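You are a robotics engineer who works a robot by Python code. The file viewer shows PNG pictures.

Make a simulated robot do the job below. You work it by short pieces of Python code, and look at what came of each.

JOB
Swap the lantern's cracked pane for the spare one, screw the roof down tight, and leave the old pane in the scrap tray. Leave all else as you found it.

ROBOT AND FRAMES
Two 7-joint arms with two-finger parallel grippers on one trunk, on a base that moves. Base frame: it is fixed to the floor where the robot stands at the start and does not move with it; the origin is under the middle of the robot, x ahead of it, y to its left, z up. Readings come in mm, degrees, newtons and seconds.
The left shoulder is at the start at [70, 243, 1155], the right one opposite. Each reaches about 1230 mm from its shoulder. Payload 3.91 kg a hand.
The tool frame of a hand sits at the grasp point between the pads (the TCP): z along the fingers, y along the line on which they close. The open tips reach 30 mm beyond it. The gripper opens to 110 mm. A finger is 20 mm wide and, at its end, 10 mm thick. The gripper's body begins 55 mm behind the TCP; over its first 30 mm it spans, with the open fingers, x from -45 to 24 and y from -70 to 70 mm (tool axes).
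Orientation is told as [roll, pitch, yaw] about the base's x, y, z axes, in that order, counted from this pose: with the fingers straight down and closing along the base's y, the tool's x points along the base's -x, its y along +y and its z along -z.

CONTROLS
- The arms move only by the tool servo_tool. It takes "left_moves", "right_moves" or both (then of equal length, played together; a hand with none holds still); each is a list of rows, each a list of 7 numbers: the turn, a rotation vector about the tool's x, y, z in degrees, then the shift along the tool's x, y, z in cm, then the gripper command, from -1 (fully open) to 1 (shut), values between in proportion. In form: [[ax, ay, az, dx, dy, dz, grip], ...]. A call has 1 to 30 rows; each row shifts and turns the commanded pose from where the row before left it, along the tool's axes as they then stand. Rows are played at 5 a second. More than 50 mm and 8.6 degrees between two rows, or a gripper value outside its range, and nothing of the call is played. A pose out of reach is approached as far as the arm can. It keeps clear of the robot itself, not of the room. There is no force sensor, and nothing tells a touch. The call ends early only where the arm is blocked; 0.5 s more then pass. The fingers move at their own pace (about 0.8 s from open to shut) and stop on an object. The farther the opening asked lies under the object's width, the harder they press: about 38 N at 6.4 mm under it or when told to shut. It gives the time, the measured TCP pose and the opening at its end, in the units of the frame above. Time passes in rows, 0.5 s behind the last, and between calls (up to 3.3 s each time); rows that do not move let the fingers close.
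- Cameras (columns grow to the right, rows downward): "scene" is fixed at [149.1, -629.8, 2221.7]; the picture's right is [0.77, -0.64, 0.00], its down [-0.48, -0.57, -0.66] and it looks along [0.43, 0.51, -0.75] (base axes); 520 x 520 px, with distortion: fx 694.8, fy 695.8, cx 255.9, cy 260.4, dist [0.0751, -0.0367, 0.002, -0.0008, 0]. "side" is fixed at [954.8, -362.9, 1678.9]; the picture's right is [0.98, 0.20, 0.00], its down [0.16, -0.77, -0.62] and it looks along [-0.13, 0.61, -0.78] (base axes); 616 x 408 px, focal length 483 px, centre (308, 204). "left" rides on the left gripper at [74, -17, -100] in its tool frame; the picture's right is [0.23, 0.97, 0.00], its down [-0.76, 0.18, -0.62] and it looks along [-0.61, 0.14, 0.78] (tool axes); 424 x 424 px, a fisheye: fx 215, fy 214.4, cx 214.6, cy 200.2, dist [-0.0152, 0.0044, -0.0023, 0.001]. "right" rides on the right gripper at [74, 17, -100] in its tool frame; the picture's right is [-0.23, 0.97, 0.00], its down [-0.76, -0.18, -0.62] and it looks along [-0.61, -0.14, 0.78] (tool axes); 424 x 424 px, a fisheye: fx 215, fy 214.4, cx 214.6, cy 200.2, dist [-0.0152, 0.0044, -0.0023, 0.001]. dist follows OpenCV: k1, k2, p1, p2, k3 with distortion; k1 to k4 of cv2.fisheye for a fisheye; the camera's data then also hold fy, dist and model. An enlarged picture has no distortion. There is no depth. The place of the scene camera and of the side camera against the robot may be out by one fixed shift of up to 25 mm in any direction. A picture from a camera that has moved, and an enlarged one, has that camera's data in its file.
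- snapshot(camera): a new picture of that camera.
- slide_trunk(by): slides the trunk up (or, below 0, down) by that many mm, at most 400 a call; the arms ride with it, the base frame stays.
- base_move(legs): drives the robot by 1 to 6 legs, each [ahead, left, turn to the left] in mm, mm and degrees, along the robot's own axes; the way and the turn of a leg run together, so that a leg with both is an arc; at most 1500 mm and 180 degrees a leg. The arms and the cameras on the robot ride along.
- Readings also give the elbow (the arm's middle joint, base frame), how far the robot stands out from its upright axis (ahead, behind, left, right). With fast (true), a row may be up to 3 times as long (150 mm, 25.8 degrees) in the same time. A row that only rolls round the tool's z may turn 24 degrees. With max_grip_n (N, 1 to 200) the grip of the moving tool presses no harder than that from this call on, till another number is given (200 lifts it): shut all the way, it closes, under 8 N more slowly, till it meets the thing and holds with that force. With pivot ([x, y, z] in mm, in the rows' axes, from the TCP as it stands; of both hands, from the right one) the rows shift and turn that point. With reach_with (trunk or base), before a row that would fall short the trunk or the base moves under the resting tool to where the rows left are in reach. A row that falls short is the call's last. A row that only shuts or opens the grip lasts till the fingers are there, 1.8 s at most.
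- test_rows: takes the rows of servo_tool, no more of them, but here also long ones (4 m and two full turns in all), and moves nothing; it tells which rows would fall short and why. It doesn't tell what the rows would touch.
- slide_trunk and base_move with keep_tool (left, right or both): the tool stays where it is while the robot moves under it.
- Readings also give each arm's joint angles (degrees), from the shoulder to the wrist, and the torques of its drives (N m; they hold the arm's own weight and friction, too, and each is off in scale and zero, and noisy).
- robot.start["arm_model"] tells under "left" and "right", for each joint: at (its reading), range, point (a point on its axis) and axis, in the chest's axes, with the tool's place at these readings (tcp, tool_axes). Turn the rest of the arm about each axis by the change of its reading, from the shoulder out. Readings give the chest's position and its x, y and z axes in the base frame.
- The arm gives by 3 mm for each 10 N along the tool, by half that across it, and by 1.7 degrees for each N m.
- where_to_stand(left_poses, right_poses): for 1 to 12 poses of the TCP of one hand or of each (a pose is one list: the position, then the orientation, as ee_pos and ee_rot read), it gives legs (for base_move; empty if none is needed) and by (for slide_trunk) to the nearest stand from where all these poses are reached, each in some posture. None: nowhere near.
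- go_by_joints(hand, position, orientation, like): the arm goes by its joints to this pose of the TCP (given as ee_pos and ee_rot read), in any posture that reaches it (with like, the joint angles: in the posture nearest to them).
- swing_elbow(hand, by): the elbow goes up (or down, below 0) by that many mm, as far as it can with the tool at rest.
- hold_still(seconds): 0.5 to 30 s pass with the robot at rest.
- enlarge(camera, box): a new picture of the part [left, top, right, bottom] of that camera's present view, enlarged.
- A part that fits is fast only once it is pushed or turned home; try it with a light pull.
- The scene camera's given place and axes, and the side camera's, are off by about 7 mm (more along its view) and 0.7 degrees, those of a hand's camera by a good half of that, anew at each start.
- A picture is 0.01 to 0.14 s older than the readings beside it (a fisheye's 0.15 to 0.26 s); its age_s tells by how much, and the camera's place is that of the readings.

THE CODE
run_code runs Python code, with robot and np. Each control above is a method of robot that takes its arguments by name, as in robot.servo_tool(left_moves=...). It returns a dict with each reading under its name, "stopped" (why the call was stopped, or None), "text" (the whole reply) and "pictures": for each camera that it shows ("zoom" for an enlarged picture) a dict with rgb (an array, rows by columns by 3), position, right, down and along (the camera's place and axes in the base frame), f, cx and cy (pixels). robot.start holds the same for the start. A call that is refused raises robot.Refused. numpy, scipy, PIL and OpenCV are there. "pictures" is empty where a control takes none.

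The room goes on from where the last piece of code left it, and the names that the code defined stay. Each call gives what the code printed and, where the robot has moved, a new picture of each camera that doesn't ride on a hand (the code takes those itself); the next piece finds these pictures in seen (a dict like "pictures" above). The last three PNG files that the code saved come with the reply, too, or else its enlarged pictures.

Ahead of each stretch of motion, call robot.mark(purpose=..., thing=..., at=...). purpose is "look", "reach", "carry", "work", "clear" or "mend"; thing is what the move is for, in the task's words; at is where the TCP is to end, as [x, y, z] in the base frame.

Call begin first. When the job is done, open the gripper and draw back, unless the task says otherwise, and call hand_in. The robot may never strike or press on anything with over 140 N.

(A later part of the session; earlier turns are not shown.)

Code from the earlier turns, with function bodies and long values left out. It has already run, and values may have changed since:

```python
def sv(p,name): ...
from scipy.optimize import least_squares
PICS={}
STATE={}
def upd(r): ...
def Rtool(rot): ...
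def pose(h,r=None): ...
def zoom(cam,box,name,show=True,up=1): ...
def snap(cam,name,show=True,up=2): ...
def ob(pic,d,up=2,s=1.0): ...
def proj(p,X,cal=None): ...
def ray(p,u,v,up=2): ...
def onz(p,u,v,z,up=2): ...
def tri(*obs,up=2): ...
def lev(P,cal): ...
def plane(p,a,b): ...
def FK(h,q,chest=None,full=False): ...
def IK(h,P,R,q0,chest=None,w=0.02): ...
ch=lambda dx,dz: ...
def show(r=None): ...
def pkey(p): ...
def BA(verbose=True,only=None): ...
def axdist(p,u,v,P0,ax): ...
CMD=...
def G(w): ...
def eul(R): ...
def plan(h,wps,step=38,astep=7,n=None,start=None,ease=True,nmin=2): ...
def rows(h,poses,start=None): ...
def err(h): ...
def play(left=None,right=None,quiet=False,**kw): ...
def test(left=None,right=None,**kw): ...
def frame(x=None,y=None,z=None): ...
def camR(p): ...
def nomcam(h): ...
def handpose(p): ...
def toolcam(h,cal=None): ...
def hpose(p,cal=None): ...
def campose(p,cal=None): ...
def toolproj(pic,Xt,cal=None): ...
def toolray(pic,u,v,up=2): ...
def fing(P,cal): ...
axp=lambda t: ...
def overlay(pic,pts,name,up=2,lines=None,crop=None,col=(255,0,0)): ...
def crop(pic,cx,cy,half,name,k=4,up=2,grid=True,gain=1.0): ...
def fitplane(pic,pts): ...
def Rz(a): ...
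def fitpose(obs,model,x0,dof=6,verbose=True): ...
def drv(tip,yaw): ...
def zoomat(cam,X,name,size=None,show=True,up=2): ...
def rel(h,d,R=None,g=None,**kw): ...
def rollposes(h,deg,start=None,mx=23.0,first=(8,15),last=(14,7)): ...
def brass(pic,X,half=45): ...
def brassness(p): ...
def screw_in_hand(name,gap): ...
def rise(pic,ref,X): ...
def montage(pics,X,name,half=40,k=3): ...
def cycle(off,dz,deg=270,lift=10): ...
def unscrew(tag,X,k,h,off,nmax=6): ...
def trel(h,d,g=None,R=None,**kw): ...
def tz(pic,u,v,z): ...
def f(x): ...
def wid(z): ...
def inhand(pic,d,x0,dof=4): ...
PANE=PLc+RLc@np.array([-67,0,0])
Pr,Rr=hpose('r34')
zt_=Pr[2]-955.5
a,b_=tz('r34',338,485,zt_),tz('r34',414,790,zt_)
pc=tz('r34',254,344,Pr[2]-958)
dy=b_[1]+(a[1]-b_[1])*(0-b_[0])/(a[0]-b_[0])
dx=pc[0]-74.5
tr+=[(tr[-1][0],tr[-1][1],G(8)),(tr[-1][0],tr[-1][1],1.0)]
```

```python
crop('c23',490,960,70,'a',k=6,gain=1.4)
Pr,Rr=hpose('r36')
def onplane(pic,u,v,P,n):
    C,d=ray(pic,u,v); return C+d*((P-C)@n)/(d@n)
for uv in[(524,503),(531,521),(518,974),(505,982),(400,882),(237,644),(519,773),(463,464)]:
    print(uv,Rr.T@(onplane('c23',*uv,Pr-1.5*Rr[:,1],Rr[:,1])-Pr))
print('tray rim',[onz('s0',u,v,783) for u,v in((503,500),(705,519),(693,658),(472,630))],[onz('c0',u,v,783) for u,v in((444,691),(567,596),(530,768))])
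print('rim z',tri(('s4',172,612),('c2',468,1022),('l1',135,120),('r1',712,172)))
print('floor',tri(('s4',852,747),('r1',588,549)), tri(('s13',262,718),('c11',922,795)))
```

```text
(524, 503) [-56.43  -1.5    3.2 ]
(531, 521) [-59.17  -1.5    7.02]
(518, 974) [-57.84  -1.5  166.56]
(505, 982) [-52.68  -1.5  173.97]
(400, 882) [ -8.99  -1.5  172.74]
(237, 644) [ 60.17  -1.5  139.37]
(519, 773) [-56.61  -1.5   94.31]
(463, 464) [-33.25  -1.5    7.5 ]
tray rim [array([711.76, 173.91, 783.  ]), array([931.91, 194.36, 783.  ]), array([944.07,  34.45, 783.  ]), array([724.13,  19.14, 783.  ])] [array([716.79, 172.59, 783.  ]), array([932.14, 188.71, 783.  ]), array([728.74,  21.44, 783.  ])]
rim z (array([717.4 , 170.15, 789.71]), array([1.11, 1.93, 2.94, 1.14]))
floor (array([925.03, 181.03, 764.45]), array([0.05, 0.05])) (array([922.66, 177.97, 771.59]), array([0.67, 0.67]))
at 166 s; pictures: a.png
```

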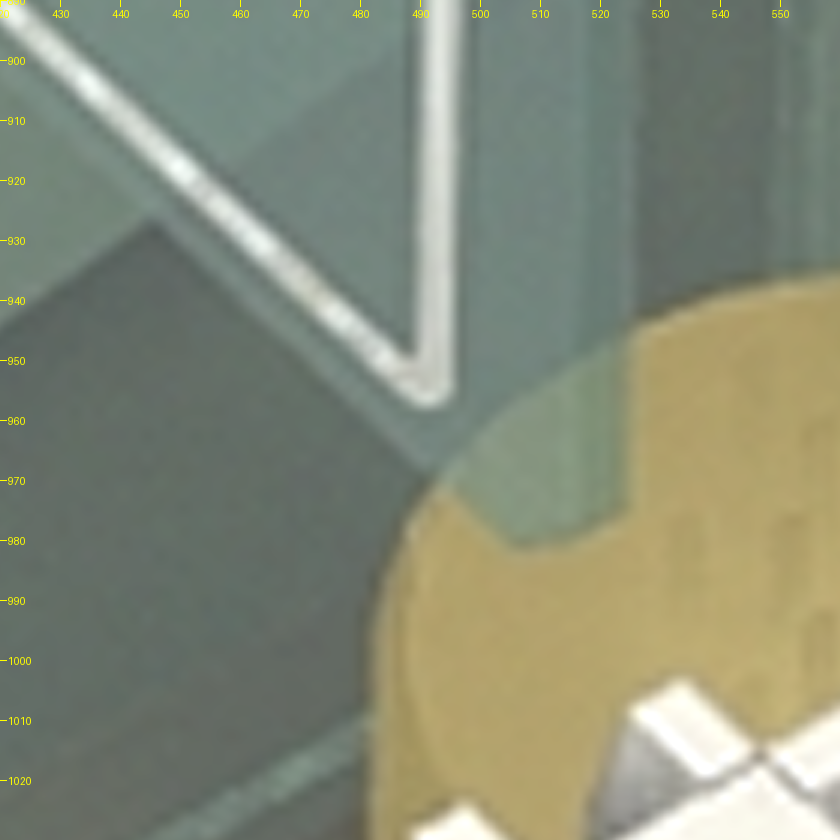

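```python
ed=[('s4','y+',[(190,607),(520,642),(855,682)]),('s4','x-',[(147,635),(105,812)]),('s4','x+',[(880,715),(873,810)]),('c2','y+',[(480,1003),(750,797),(1035,583)]),('c5','x+',[(170,5),(295,122)]),('c15','x-',[(0,160),(150,298)]),('s3','y-',[(330,74),(1130,174)]),('c5','y-',[(5,418),(285,190)])]
def f(x):
    r=[]
    for pic,e,ps in ed:
        for uv in ps:
            q=Rz(-x[2])@(onz(pic,*uv,x[5])-[x[0],x[1],0]); i=0 if e[0]=='x' else 1; sg=1 if e[1]=='+' else -1
            r.append(q[i]*sg-x[3+i]/2)
    return r
s=least_squares(f,[828,104,4.5,220,160,785]); print(s.x,s.fun)
TR=s.x
ty=TR[2]; ex=Rz(ty)@[1,0,0]; ey=Rz(ty)@[0,1,0]; ez=np.array([0,0,1.]); TC=np.array([TR[0],TR[1],0]); ZF=764.0
def Rlay(th): 
    t=np.radians(th); return frame(x=ey,z=ex*np.cos(t)-ez*np.sin(t))
print(Rlay(20),eul(Rlay(20)))
edge=TC+ex*(TR[3]/2-14)+ez*(ZF+1.5); print('edge',edge)
def layP(th,e): return e-Rlay(th)[:,2]*174
print(layP(20,edge))
q=np.array(STATE['right_joint angles'])
for th,e in[(70,edge+[-40,40,170]),(45,edge+[0,0,80]),(20,edge)]:
    q,er,el=IK('right',layP(th,e),Rlay(th),q); print(th,layP(th,e),q,er,el)
tr=plan('right',[(CMD['right'][0]+[-35,-25,2],None,None),(layP(65,edge+[-35,35,165]),Rlay(65),None),(layP(35,edge+[-4,0,60]),Rlay(35),None),(layP(21,edge+[0,0,12]),Rlay(21),None)],step=30,astep=6)
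test(right=tr)
for p,R_,g in tr: print(p, [np.round(p+R_@np.array([sx*58,0,174])) for sx in(1,-1)])
```

```text
[827.94 101.04   3.99 220.79 159.25 790.36] [-0.21  0.68  0.02 -0.25 -0.96 -0.95 -0.39 -0.06  0.08 -0.5   2.28 -0.94  0.47  0.74  0.34 -0.   -0.52  0.19]
[[-0.07  0.34  0.94]
 [ 1.    0.02  0.07]
 [ 0.    0.94 -0.34]] [ 70.     0.   -86.01]
edge [924.1  107.75 765.5 ]
[760.99  96.36 825.01]
70 [ 824.73  143.6  1099.01] [  84.1    16.52  -82.85  117.52 -112.73   98.98    3.63] 0.0011386796307199668 [ 813.58 -354.97 1216.62]
45 [801.36  99.18 968.54] [  74.19   21.04  -96.54  127.61 -153.35   99.     10.17] 0.0015085481870102456 [ 784.12 -396.69 1121.4 ]
20 [760.99  96.36 825.01] [  93.03   -7.05 -143.77  121.25 -164.    103.4    61.05] 0.014958797691919025 [ 821.82 -148.11 1263.75]
17 every row is in reach
[ 904.78  277.65 1143.84] [array([906., 336., 970.]), array([903., 220., 970.])]
[ 886.21  264.88 1144.68] [array([888., 323., 971.]), array([885., 207., 971.])]
[ 868.26  243.97 1143.29] [array([879., 302., 970.]), array([877., 186., 969.])]
[ 853.15  217.1  1136.15] [array([878., 276., 964.]), array([878., 160., 964.])]
[ 840.01  188.26 1124.43] [array([878., 248., 955.]), array([881., 132., 955.])]
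[ 828.64  161.8  1109.76] [array([881., 223., 945.]), array([886., 107., 944.])]
[ 818.81  142.08 1093.74] [array([884., 205., 934.]), array([891.,  89., 934.])]
[ 810.31  130.7  1076.1 ] [array([889., 194., 923.]), array([897.,  79., 923.])]
[ 802.91  120.89 1052.23] [array([895., 185., 907.]), array([903.,  70., 907.])]
[ 796.32  112.36 1023.65] [array([901., 178., 888.]), array([909.,  62., 888.])]
[790.3  105.45 992.37] [array([907., 172., 867.]), array([915.,  56., 867.])]
[784.56 100.54 960.45] [array([912., 168., 846.]), array([920.,  52., 846.])]
[778.84  97.99 929.92] [array([916., 166., 828.]), array([924.,  50., 828.])]
[773.12  97.2  901.15] [array([918., 165., 812.]), array([926.,  50., 812.])]
[767.71  96.67 872.1 ] [array([919., 165., 795.]), array([927.,  50., 795.])]
[763.82  96.46 850.14] [array([920., 165., 783.]), array([928.,  50., 783.])]
[762.05  96.44 839.86] [array([920., 166., 778.]), array([928.,  50., 778.])]
at 166 s; pictures: scene, side
```

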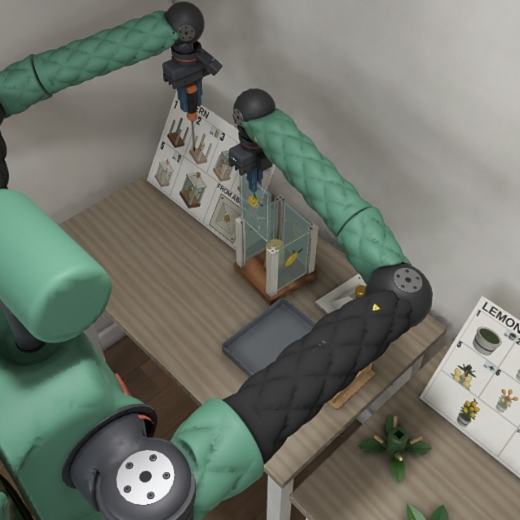

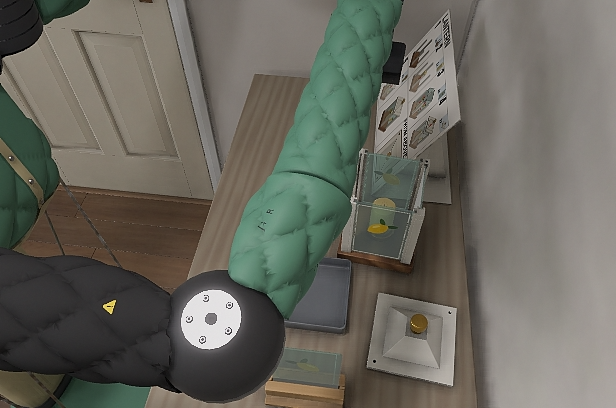

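```python
edge=TC+ex*98+ez*(ZF+1.5)
tr=plan('right',[(CMD['right'][0]+[-42,-28,2],None,None),(layP(68,edge+[-48,25,170]),Rlay(68),None),(layP(42,edge+[-10,0,65]),Rlay(42),None),(layP(30,edge+[0,0,7]),Rlay(30),None)],step=30,astep=6)
print(np.abs(np.array(rows('right',tr))).max(0))
r=play(right=tr+[tr[-1]])
zoom('scene',[215,280,335,400],'c24',up=2); zoom('side',[215,235,375,341],'s29',up=2); snap('right','r37')
```

```text
[4.88 0.21 1.06 3.03 2.5  2.39 1.  ]
t 170.9 right [773.4  95.8 861.5] [ 59.8  -0.2 -85.8] w 2.2 err [-1.98 -1.57  2.  ] [-0.21  0.19  0.21] 
   q [  89.3    6.4 -130.3  125.2 -164.3   98.2   43.5] tq [38.54  0.27 15.31  2.72 -1.17  0.35  0.14] elb [ 823.3 -274.7 1235.7]
at 171 s; pictures: scene, side, c24.png, s29.png, r37.png
```

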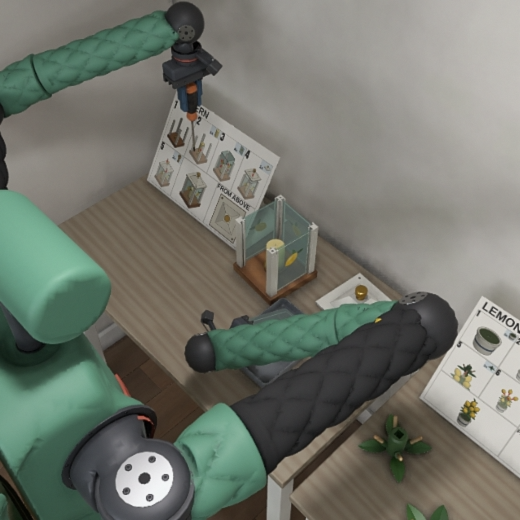

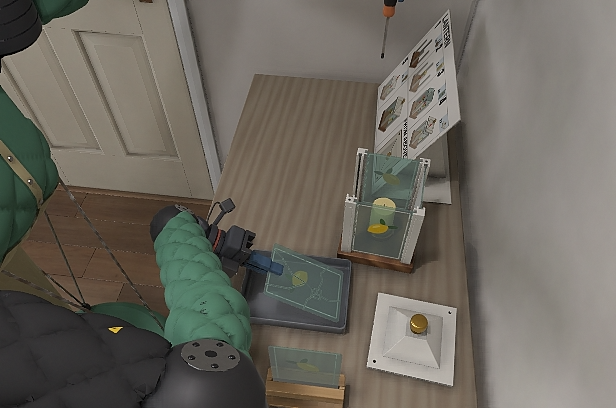

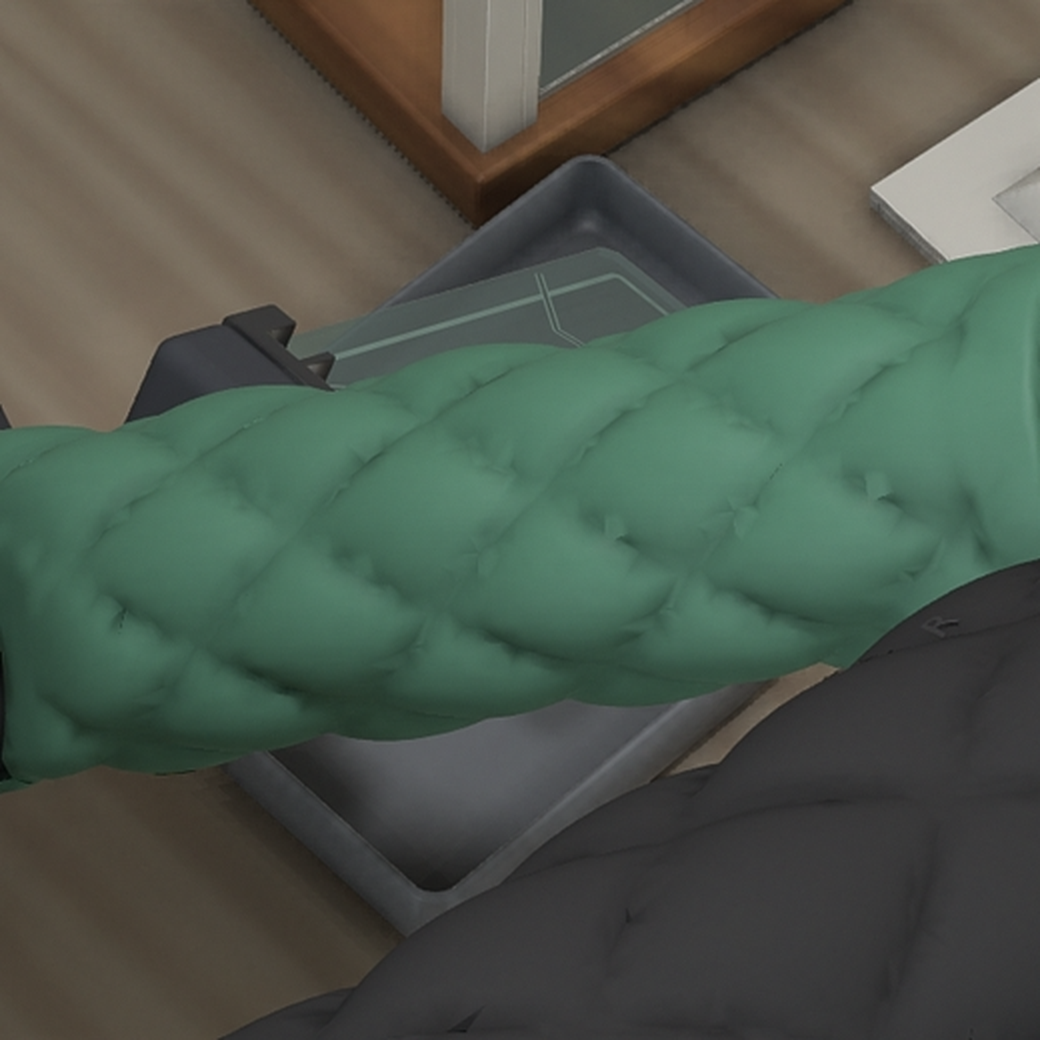

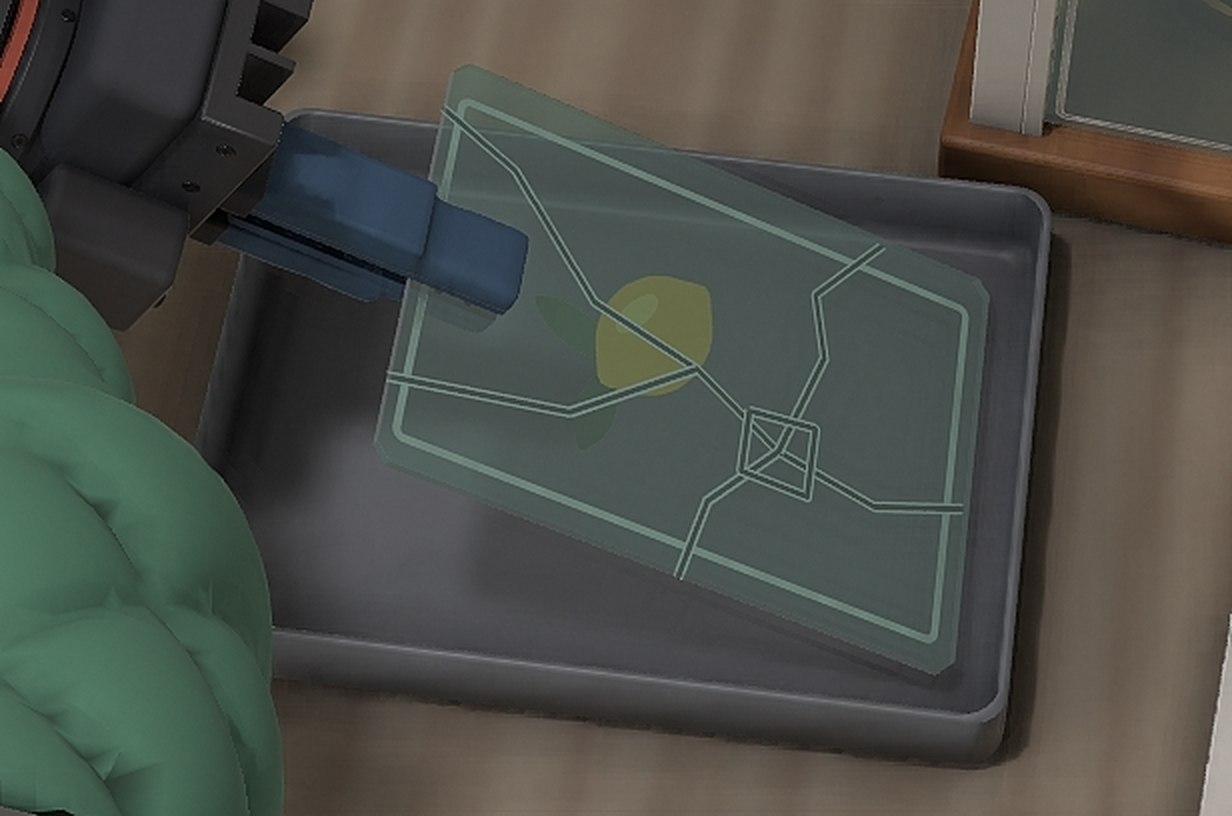

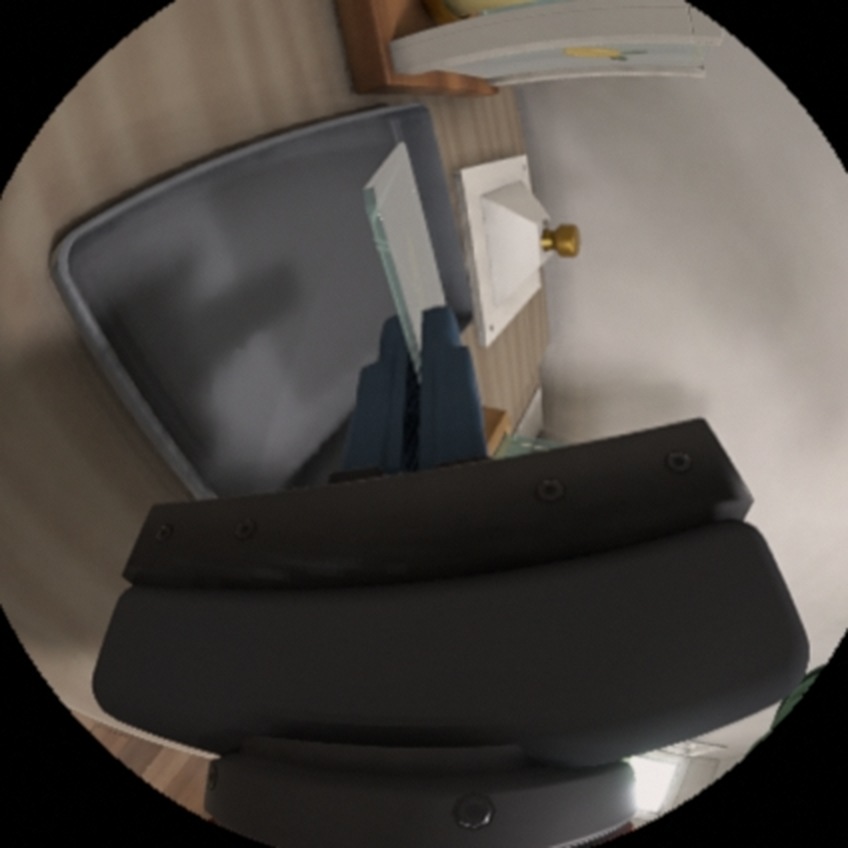

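```python
X,e=tri(('s29',977,280),('c24',598,247)); print(X,e,(X-TC)@ex)
Pr,Rr=hpose('r37'); E=Pr+Rr[:,2]*174; print('edge by hand',E,(E-TC)@ex, 'cmd offset',Pr-CMD['right'][0])
offc=Pr-CMD['right'][0]
ZF=763.0
E0=TC+ex*98+ez*ZF
def ramp(th,ph,w,d):
    T=E0+169.5*(-ex*np.cos(np.radians(th))+ez*np.sin(np.radians(th))); R_=Rlay(ph)
    return T+R_[:,2]*(d-30)+R_[:,1]*w/2-offc,R_,G(w)
Pd=E0+ez*1.3-Rlay(30)[:,2]*174-offc
print(Pd-CMD['right'][0])
tr=plan('right',[(Pd,None,None)],n=3)
r=play(right=tr)
zoom('side',[215,235,375,341],'s30',up=2)
for a in[(24.4,30,38,25),(18,42,38,22),(11,53,38,18),(6.8,55,38,12)]:
    P_,R_,g=ramp(*a); tipl=P_+offc+R_@[0,-19-10,30]; print(a,P_,'tip low',tipl[2],(tipl-TC)@ex)
```

```text
[914.49 164.87 776.28] [0.53 0.53] 90.78665689369592
edge by hand [924.27 105.53 773.23] 96.4102263947076 cmd offset [-1.11 -2.28  1.28]
[ 1.11  2.28 -9.48]
t 171.8 right [775.1  96.6 851.5] [ 60.1   0.1 -86. ] w 2.2 err [-1.39 -3.05  1.48] [ 0.11 -0.09  0.01] 
   q [  89.2    5.6 -131.   124.4 -164.6   98.    44.5] tq [38.94  0.73 15.71  2.51 -1.11  0.11  0.18] elb [ 825.7 -267.3 1231.6]
(24.4, 30, 38, 25) [777.98  99.75 850.69] tip low 811.8609468174154 -39.710245412036066
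(18, 42, 38, 22) [772.75  99.39 833.57] tip low 793.2260589518847 -53.54619941511448
(11, 53, 38, 18) [768.76  99.11 815.08] tip low 774.9485353039526 -65.53949227811532
(6.8, 55, 38, 12) [764.14  98.79 807.43] tip low 767.5038837329736 -71.61625683073538
at 172 s; pictures: scene, side, s30.png
```

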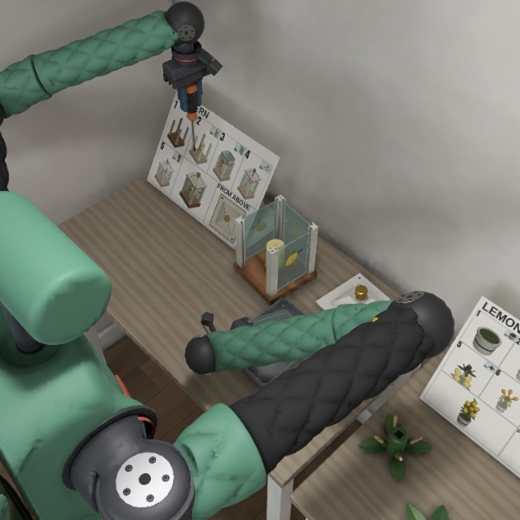

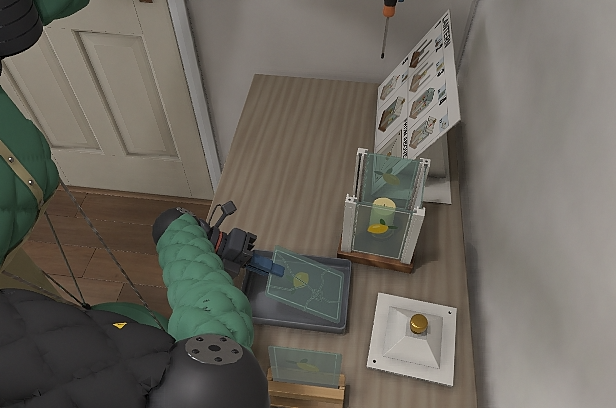

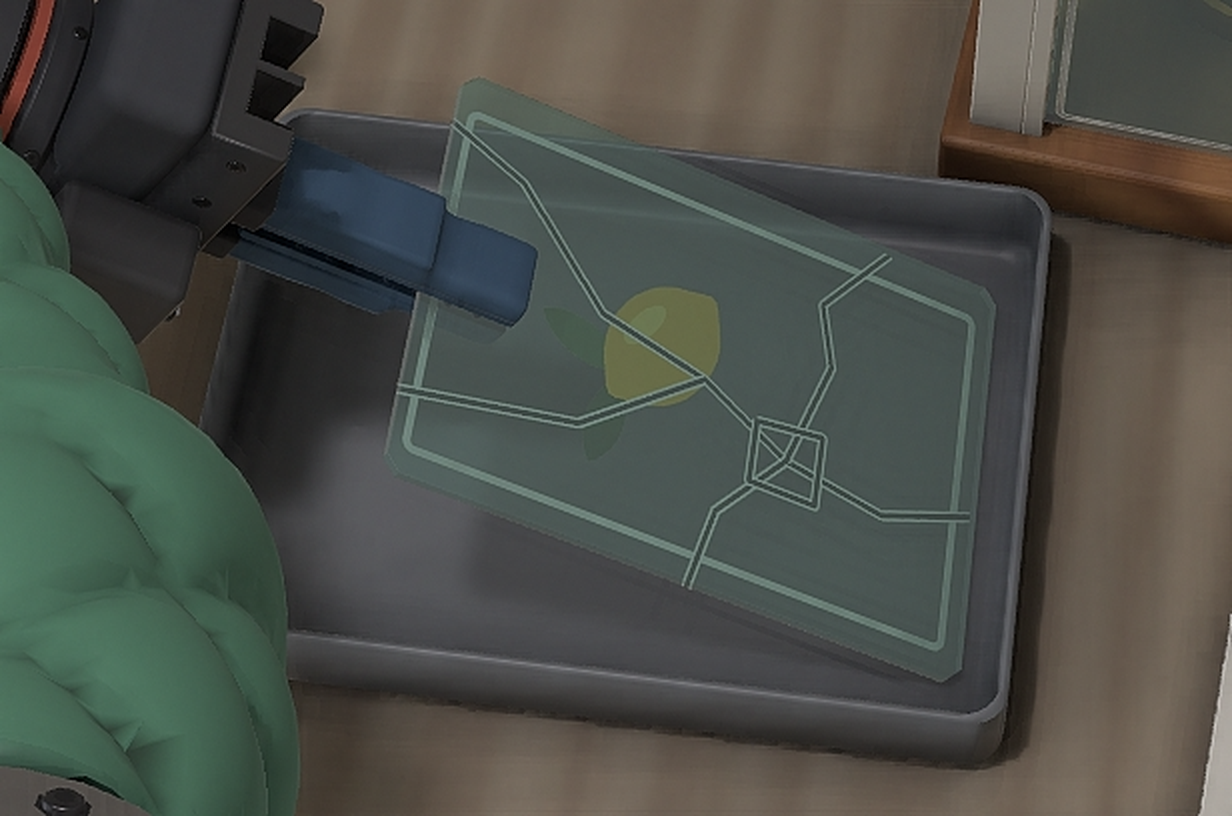

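```python
P0,R0,_=CMD['right']
tr=[(P0,R0,G(36))]
w=[ramp(18,42,38,22),ramp(11,53,38,18),ramp(6.8,55,38,12)]
tr+=plan('right',w,start=tr[-1],step=9,astep=4)
print(len(tr))
r=play(right=tr)
zoom('side',[215,235,375,341],'s31',up=2); snap('right','r38')
```

```text
10
t 174.6 right [762.2  98.  808.1] [ 34.9   0.  -86.1] w 38.4 err [-1.94 -0.79  0.67] [-0.01  0.1  -0.09] 
   q [  87.5   10.3 -125.6  121.9 -145.7   79.7   35.7] tq [39.78 -1.85 17.45  2.39 -0.77 -0.18  0.3 ] elb [ 817.2 -312.6 1221.9]
at 175 s; pictures: scene, side, s31.png, r38.png
```

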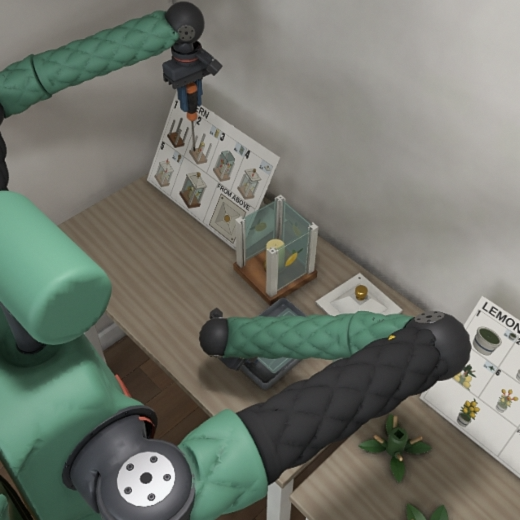

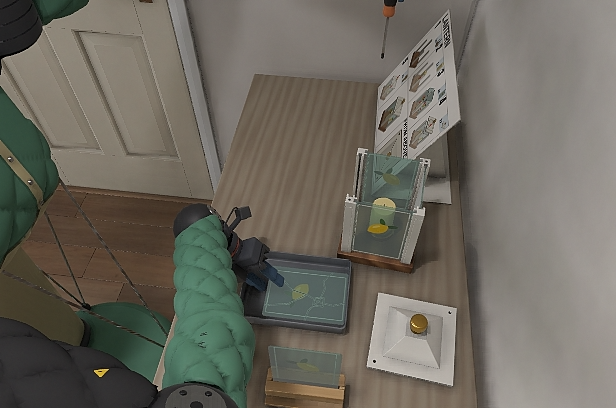

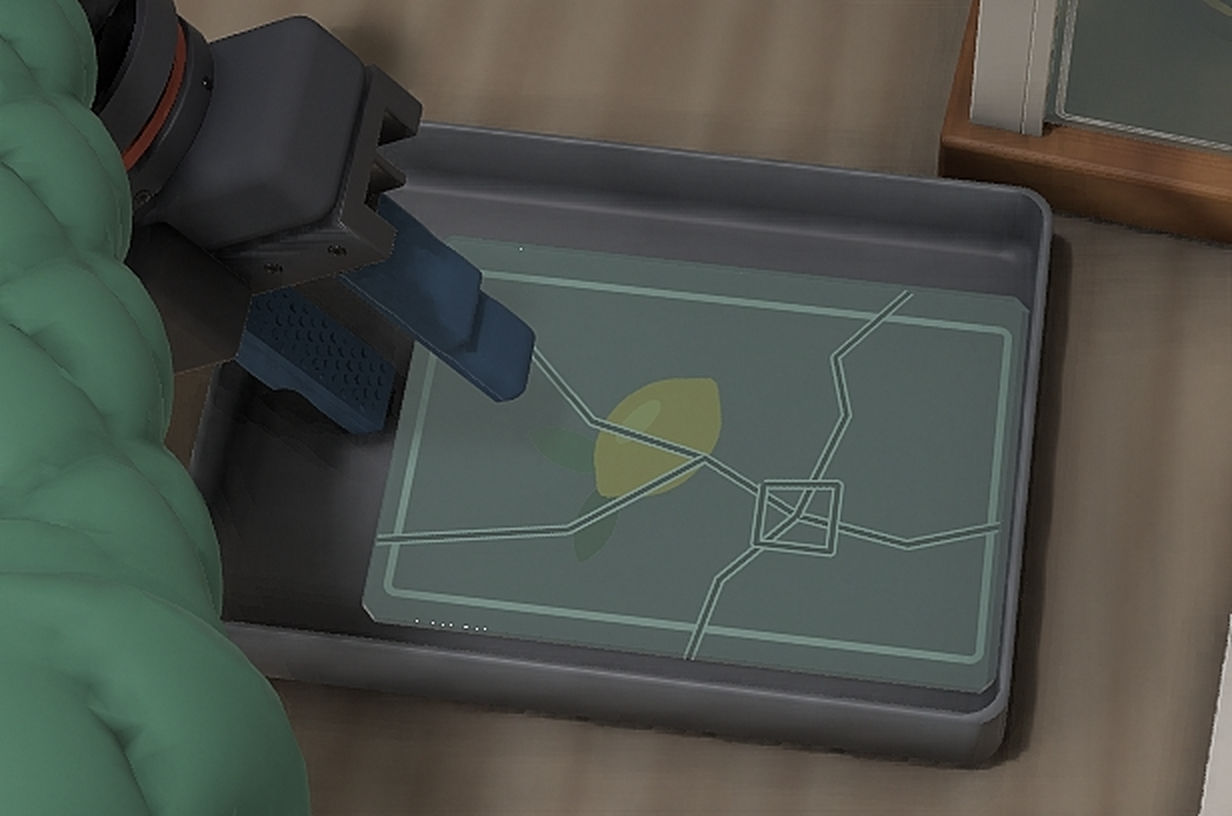

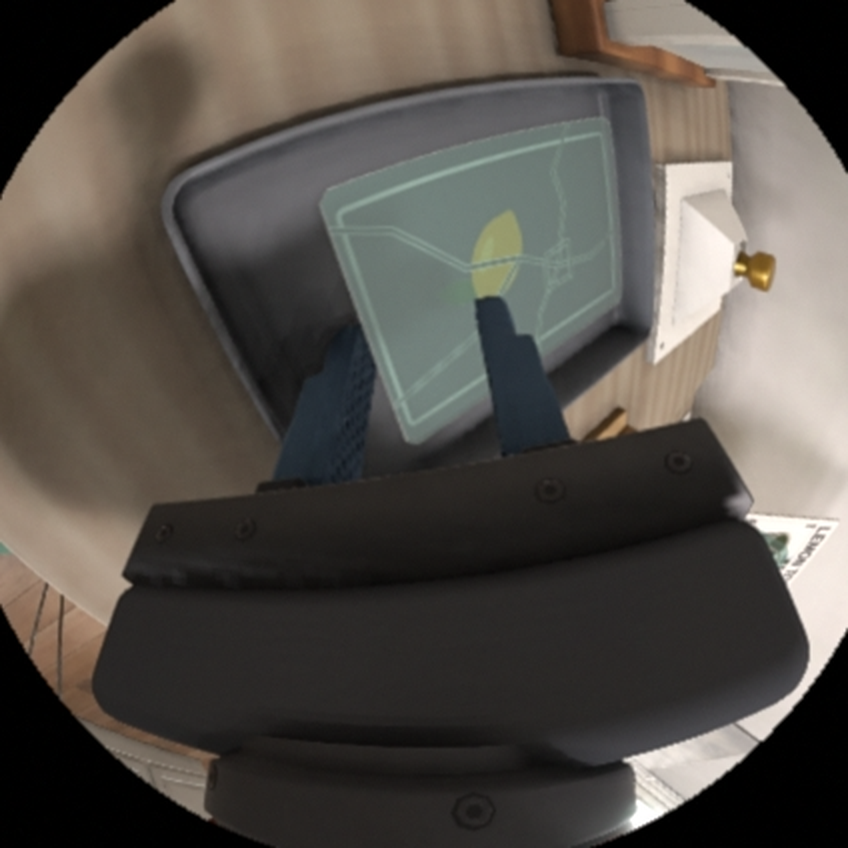

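```python
a,_=tri(('s3',1136,377),('c5',779,61)); b_,_=tri(('s3',572,310),('c5',401,383)); print(a,b_)
c1,_=tri(('s3',553,324),('c5',393,423)); c2,_=tri(('s3',1154,390),('c5',793,70)); print(c1,c2)
SY=np.degrees(np.arctan2(a[1]-b_[1],a[0]-b_[0])); SP=(a+b_)/2+Rz(SY)@[0,-1.5,0]; print(SP,SY)
Rsp=Rtool([0,0,SY-180])
P0,R0,_=CMD['right']
robot.mark(purpose='clear',thing='cracked pane',at=(P0-R0[:,2]*45).tolist())
tr=plan('right',[(P0-R0[:,2]*40+[0,0,8],None,None)],n=3)
r=play(right=tr,quiet=True)
tr=plan('right',[([775,50,955],Rtool([12,0,-115]),None),([860,-55,1005],Rtool([0,0,-160]),G(30)),([SP[0]+1.2,SP[1]+1.8,SP[2]+42],Rsp,G(28))],step=34,astep=7.5)
test(right=tr)
robot.mark(purpose='reach',thing='spare pane',at=[SP[0],SP[1],SP[2]-2])
r=play(right=tr+[tr[-1]])
zoom('right',[130,20,300,190],'r39',up=2); zoomat('scene',SP-[0,0,40],'c25',size=100); zoomat('side',SP,'s32',size=130)
```

```text
[943.3  -79.48 937.94] [833.86 -87.94 938.38]
[829.96 -89.85 931.94] [947.07 -79.93 932.91]
[888.69 -85.21 938.16] 4.4234839932470935
16 every row is in reach
t 179.2 right [886.8 -86.4 981.5] [  -0.2   -0.1 -175.7] w 28.4 err [-3.09 -2.99  1.34] [ 0.19  0.11 -0.12] 
   q [  91.4   39.4 -101.6  115.6  -94.1   79.4   72.2] tq [40.89 -1.76 20.81 -1.42 -0.51 -0.44 -0.01] elb [ 723.8 -557.  1269.5]
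at 179 s; pictures: scene, side, r39.png, c25.png, s32.png
```

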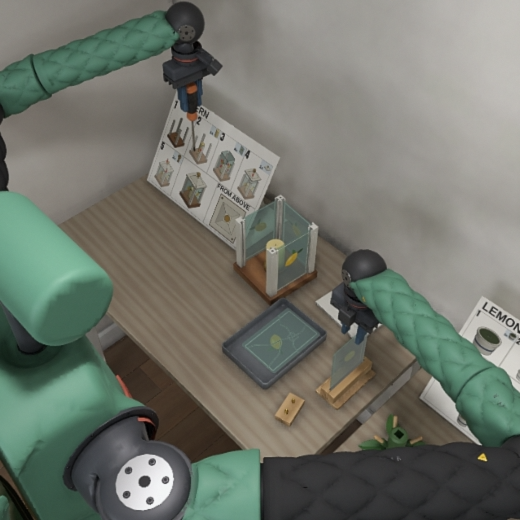

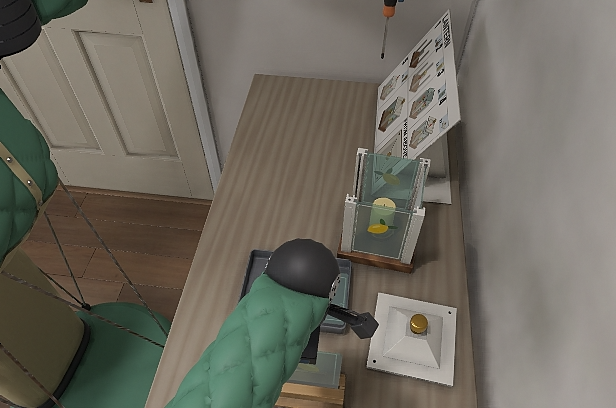

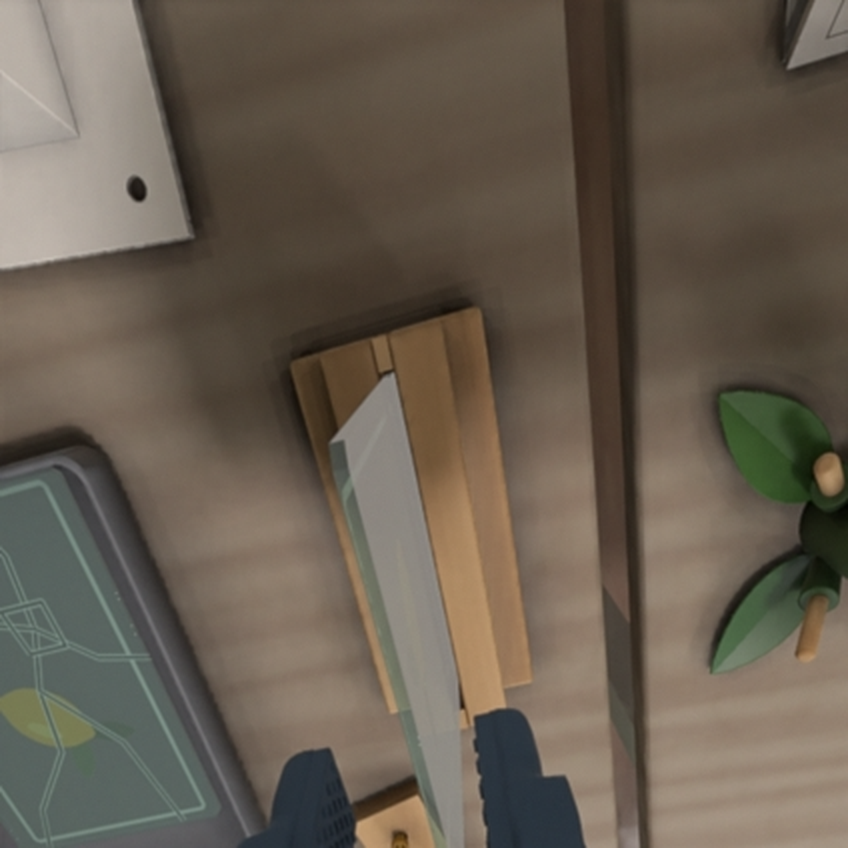

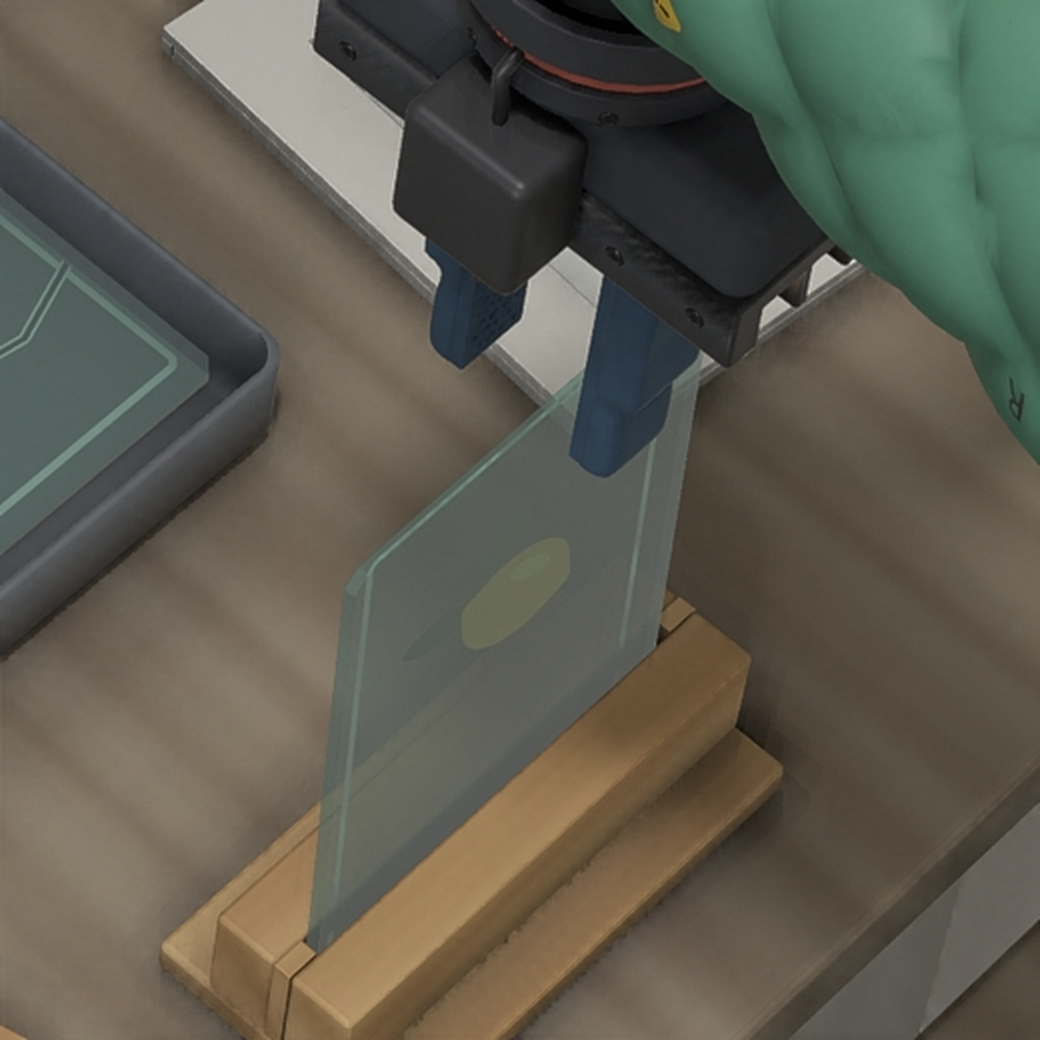

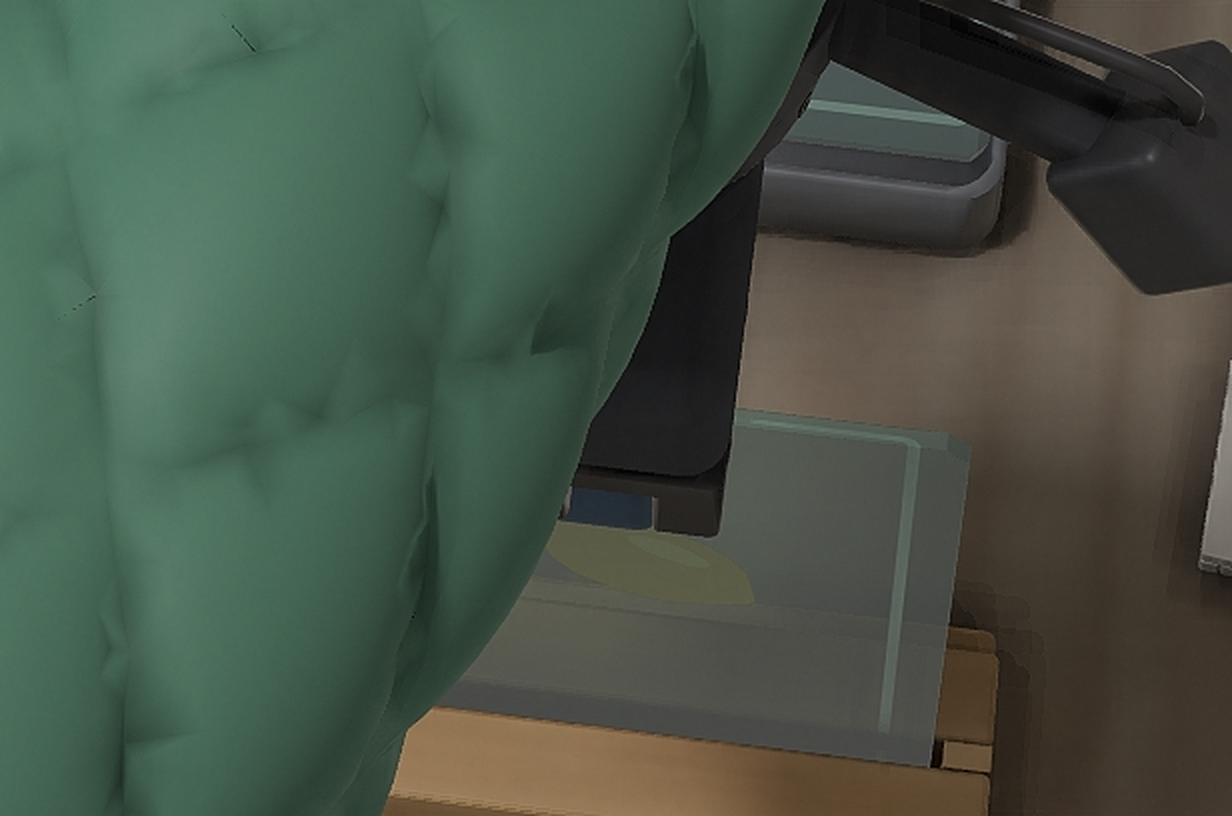

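```python
Pr,Rr=hpose('r39'); print(Pr,eul(Rr),CMD['right'][0], Rr.T@(SP-Pr))
zt_=Pr[2]-938.2
a,b_,c=tz('r39',348,490,zt_),tz('r39',428,800,zt_),tz('r39',336,441,zt_+5.5); print(a,b_,c,np.degrees(np.arctan2(a[1]-b_[1],a[0]-b_[0])))
print('in rack',tz('r39',388,375,Pr[2]-795))
dy=b_[1]+(a[1]-b_[1])*(0-b_[0])/(a[0]-b_[0]); dx=c[0]-58.3; print(dx,dy)
tr=trel('right',[dx,dy,zt_+2],g=G(18),step=16); tr+=[(tr[-1][0],tr[-1][1],G(8)),(tr[-1][0],tr[-1][1],1.0)]
r=play(right=tr)
zoom('right',[130,20,300,190],'r40',up=2); zoom('scene',PICS['c25']['box'],'c26',up=2)
```

```text
[887.13 -85.91 982.11] [  -0.23   -0.12 -175.61] [889.89 -83.41 980.16] [ 1.7  -0.4  43.95]
[52.03  0.44 43.91] [-15.85   0.01  43.91] [59.32 -0.08 49.41] 0.36109053214639575
in rack [ 60.36   5.29 187.11]
1.0233627145943558 0.11416877291846857
t 181.1 right [888.6 -85.1 937. ] [   0.2    0.2 -175.6] w 2.2 err [-2.32 -1.66  2.75] [-0.18 -0.21 -0.02] 
   q [  88.7   38.5 -103.7  114.3  -97.7   77.1   72.4] tq [39.93 -0.83 20.85  0.67 -0.19 -0.71  0.28] elb [ 729.6 -549.9 1249.6]
at 181 s; pictures: scene, side, r40.png, c26.png
```

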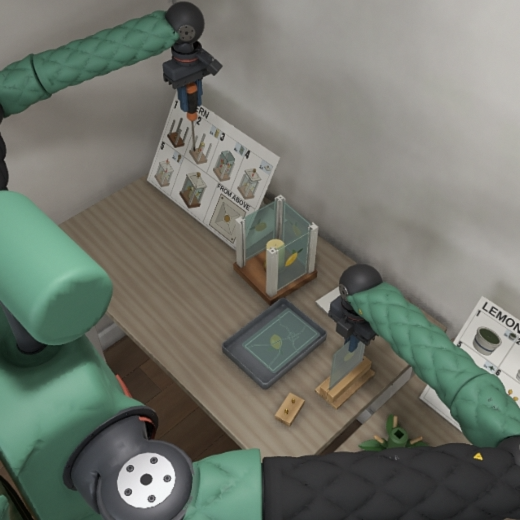

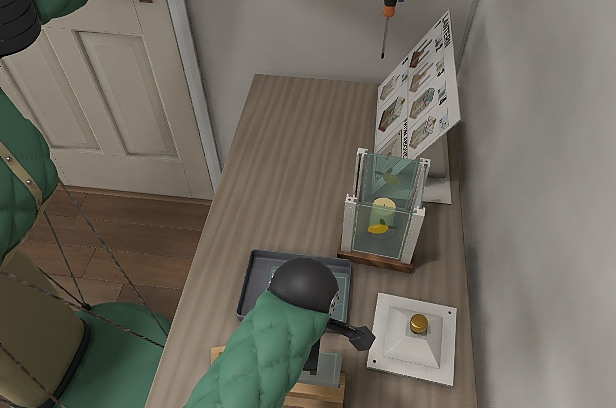

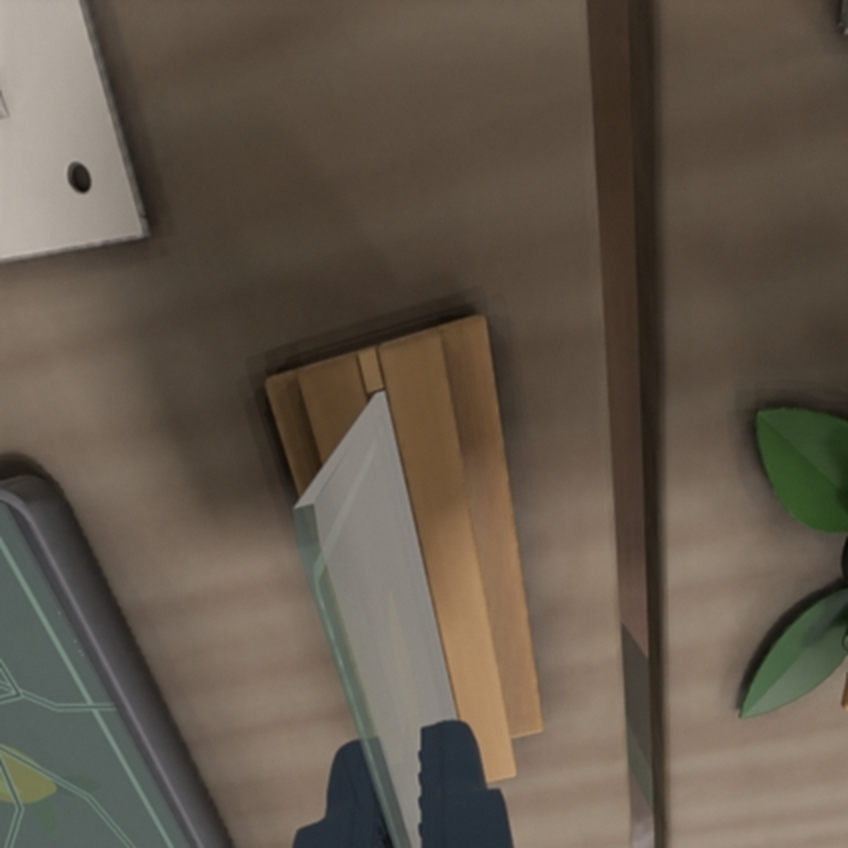

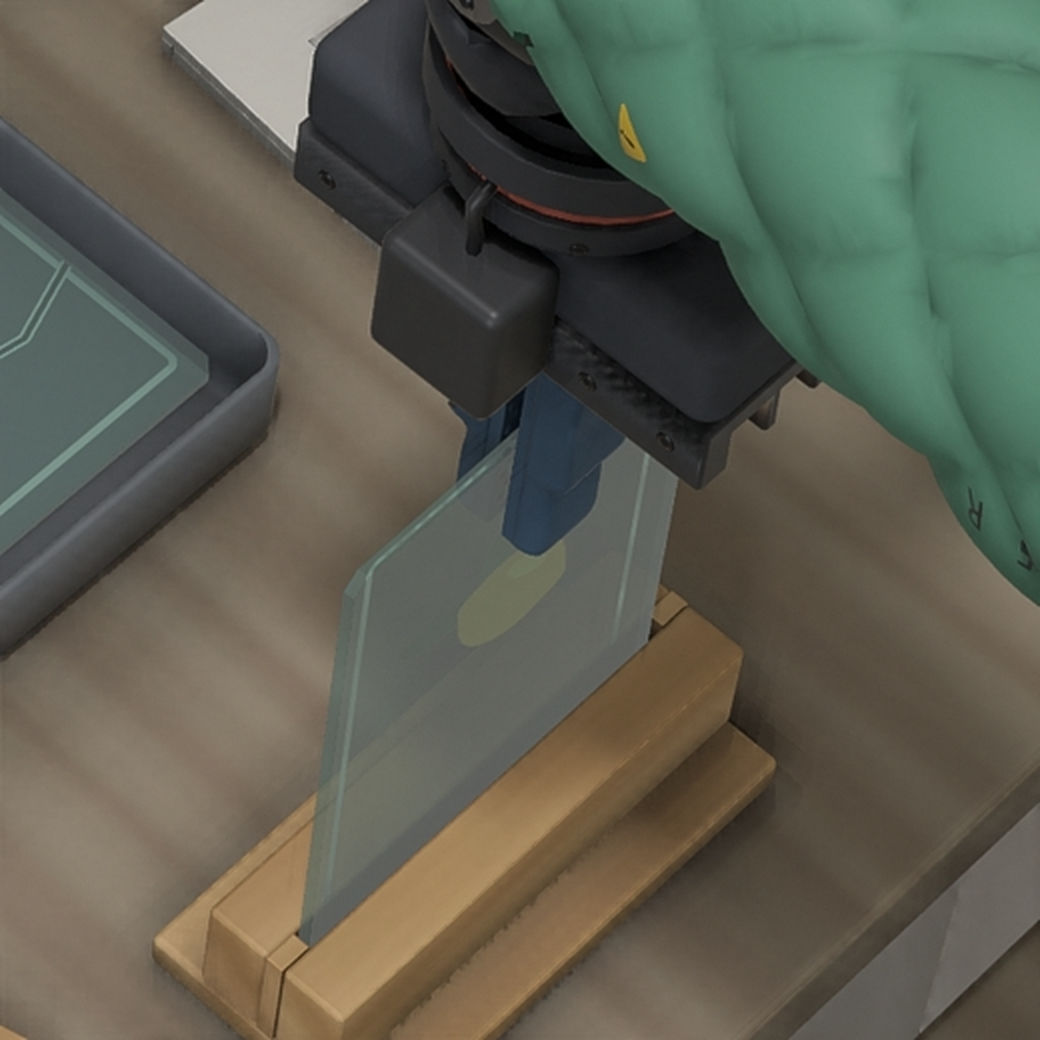

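```python
robot.mark(purpose='carry',thing='spare pane',at=[PANE[0],PANE[1],954])
r=play(right=rel('right',[0,0,45],n=5))
zoom('scene',PICS['c25']['box'],'c27',up=2); zoom('right',[130,20,300,190],'r41',up=2)
```

```text
t 182.6 right [887.1 -83.9 980.7] [   0.     0.2 -175.8] w 2.3 err [-3.82 -0.46  1.45] [ 0.02 -0.2  -0.22] 
   q [  91.    39.3 -101.4  115.5  -94.6   79.6   72.3] tq [42.65 -1.61 22.65 -1.44 -0.34 -0.4  -0.01] elb [ 727.2 -558.5 1268.7]
at 183 s; pictures: scene, side, c27.png, r41.png
```

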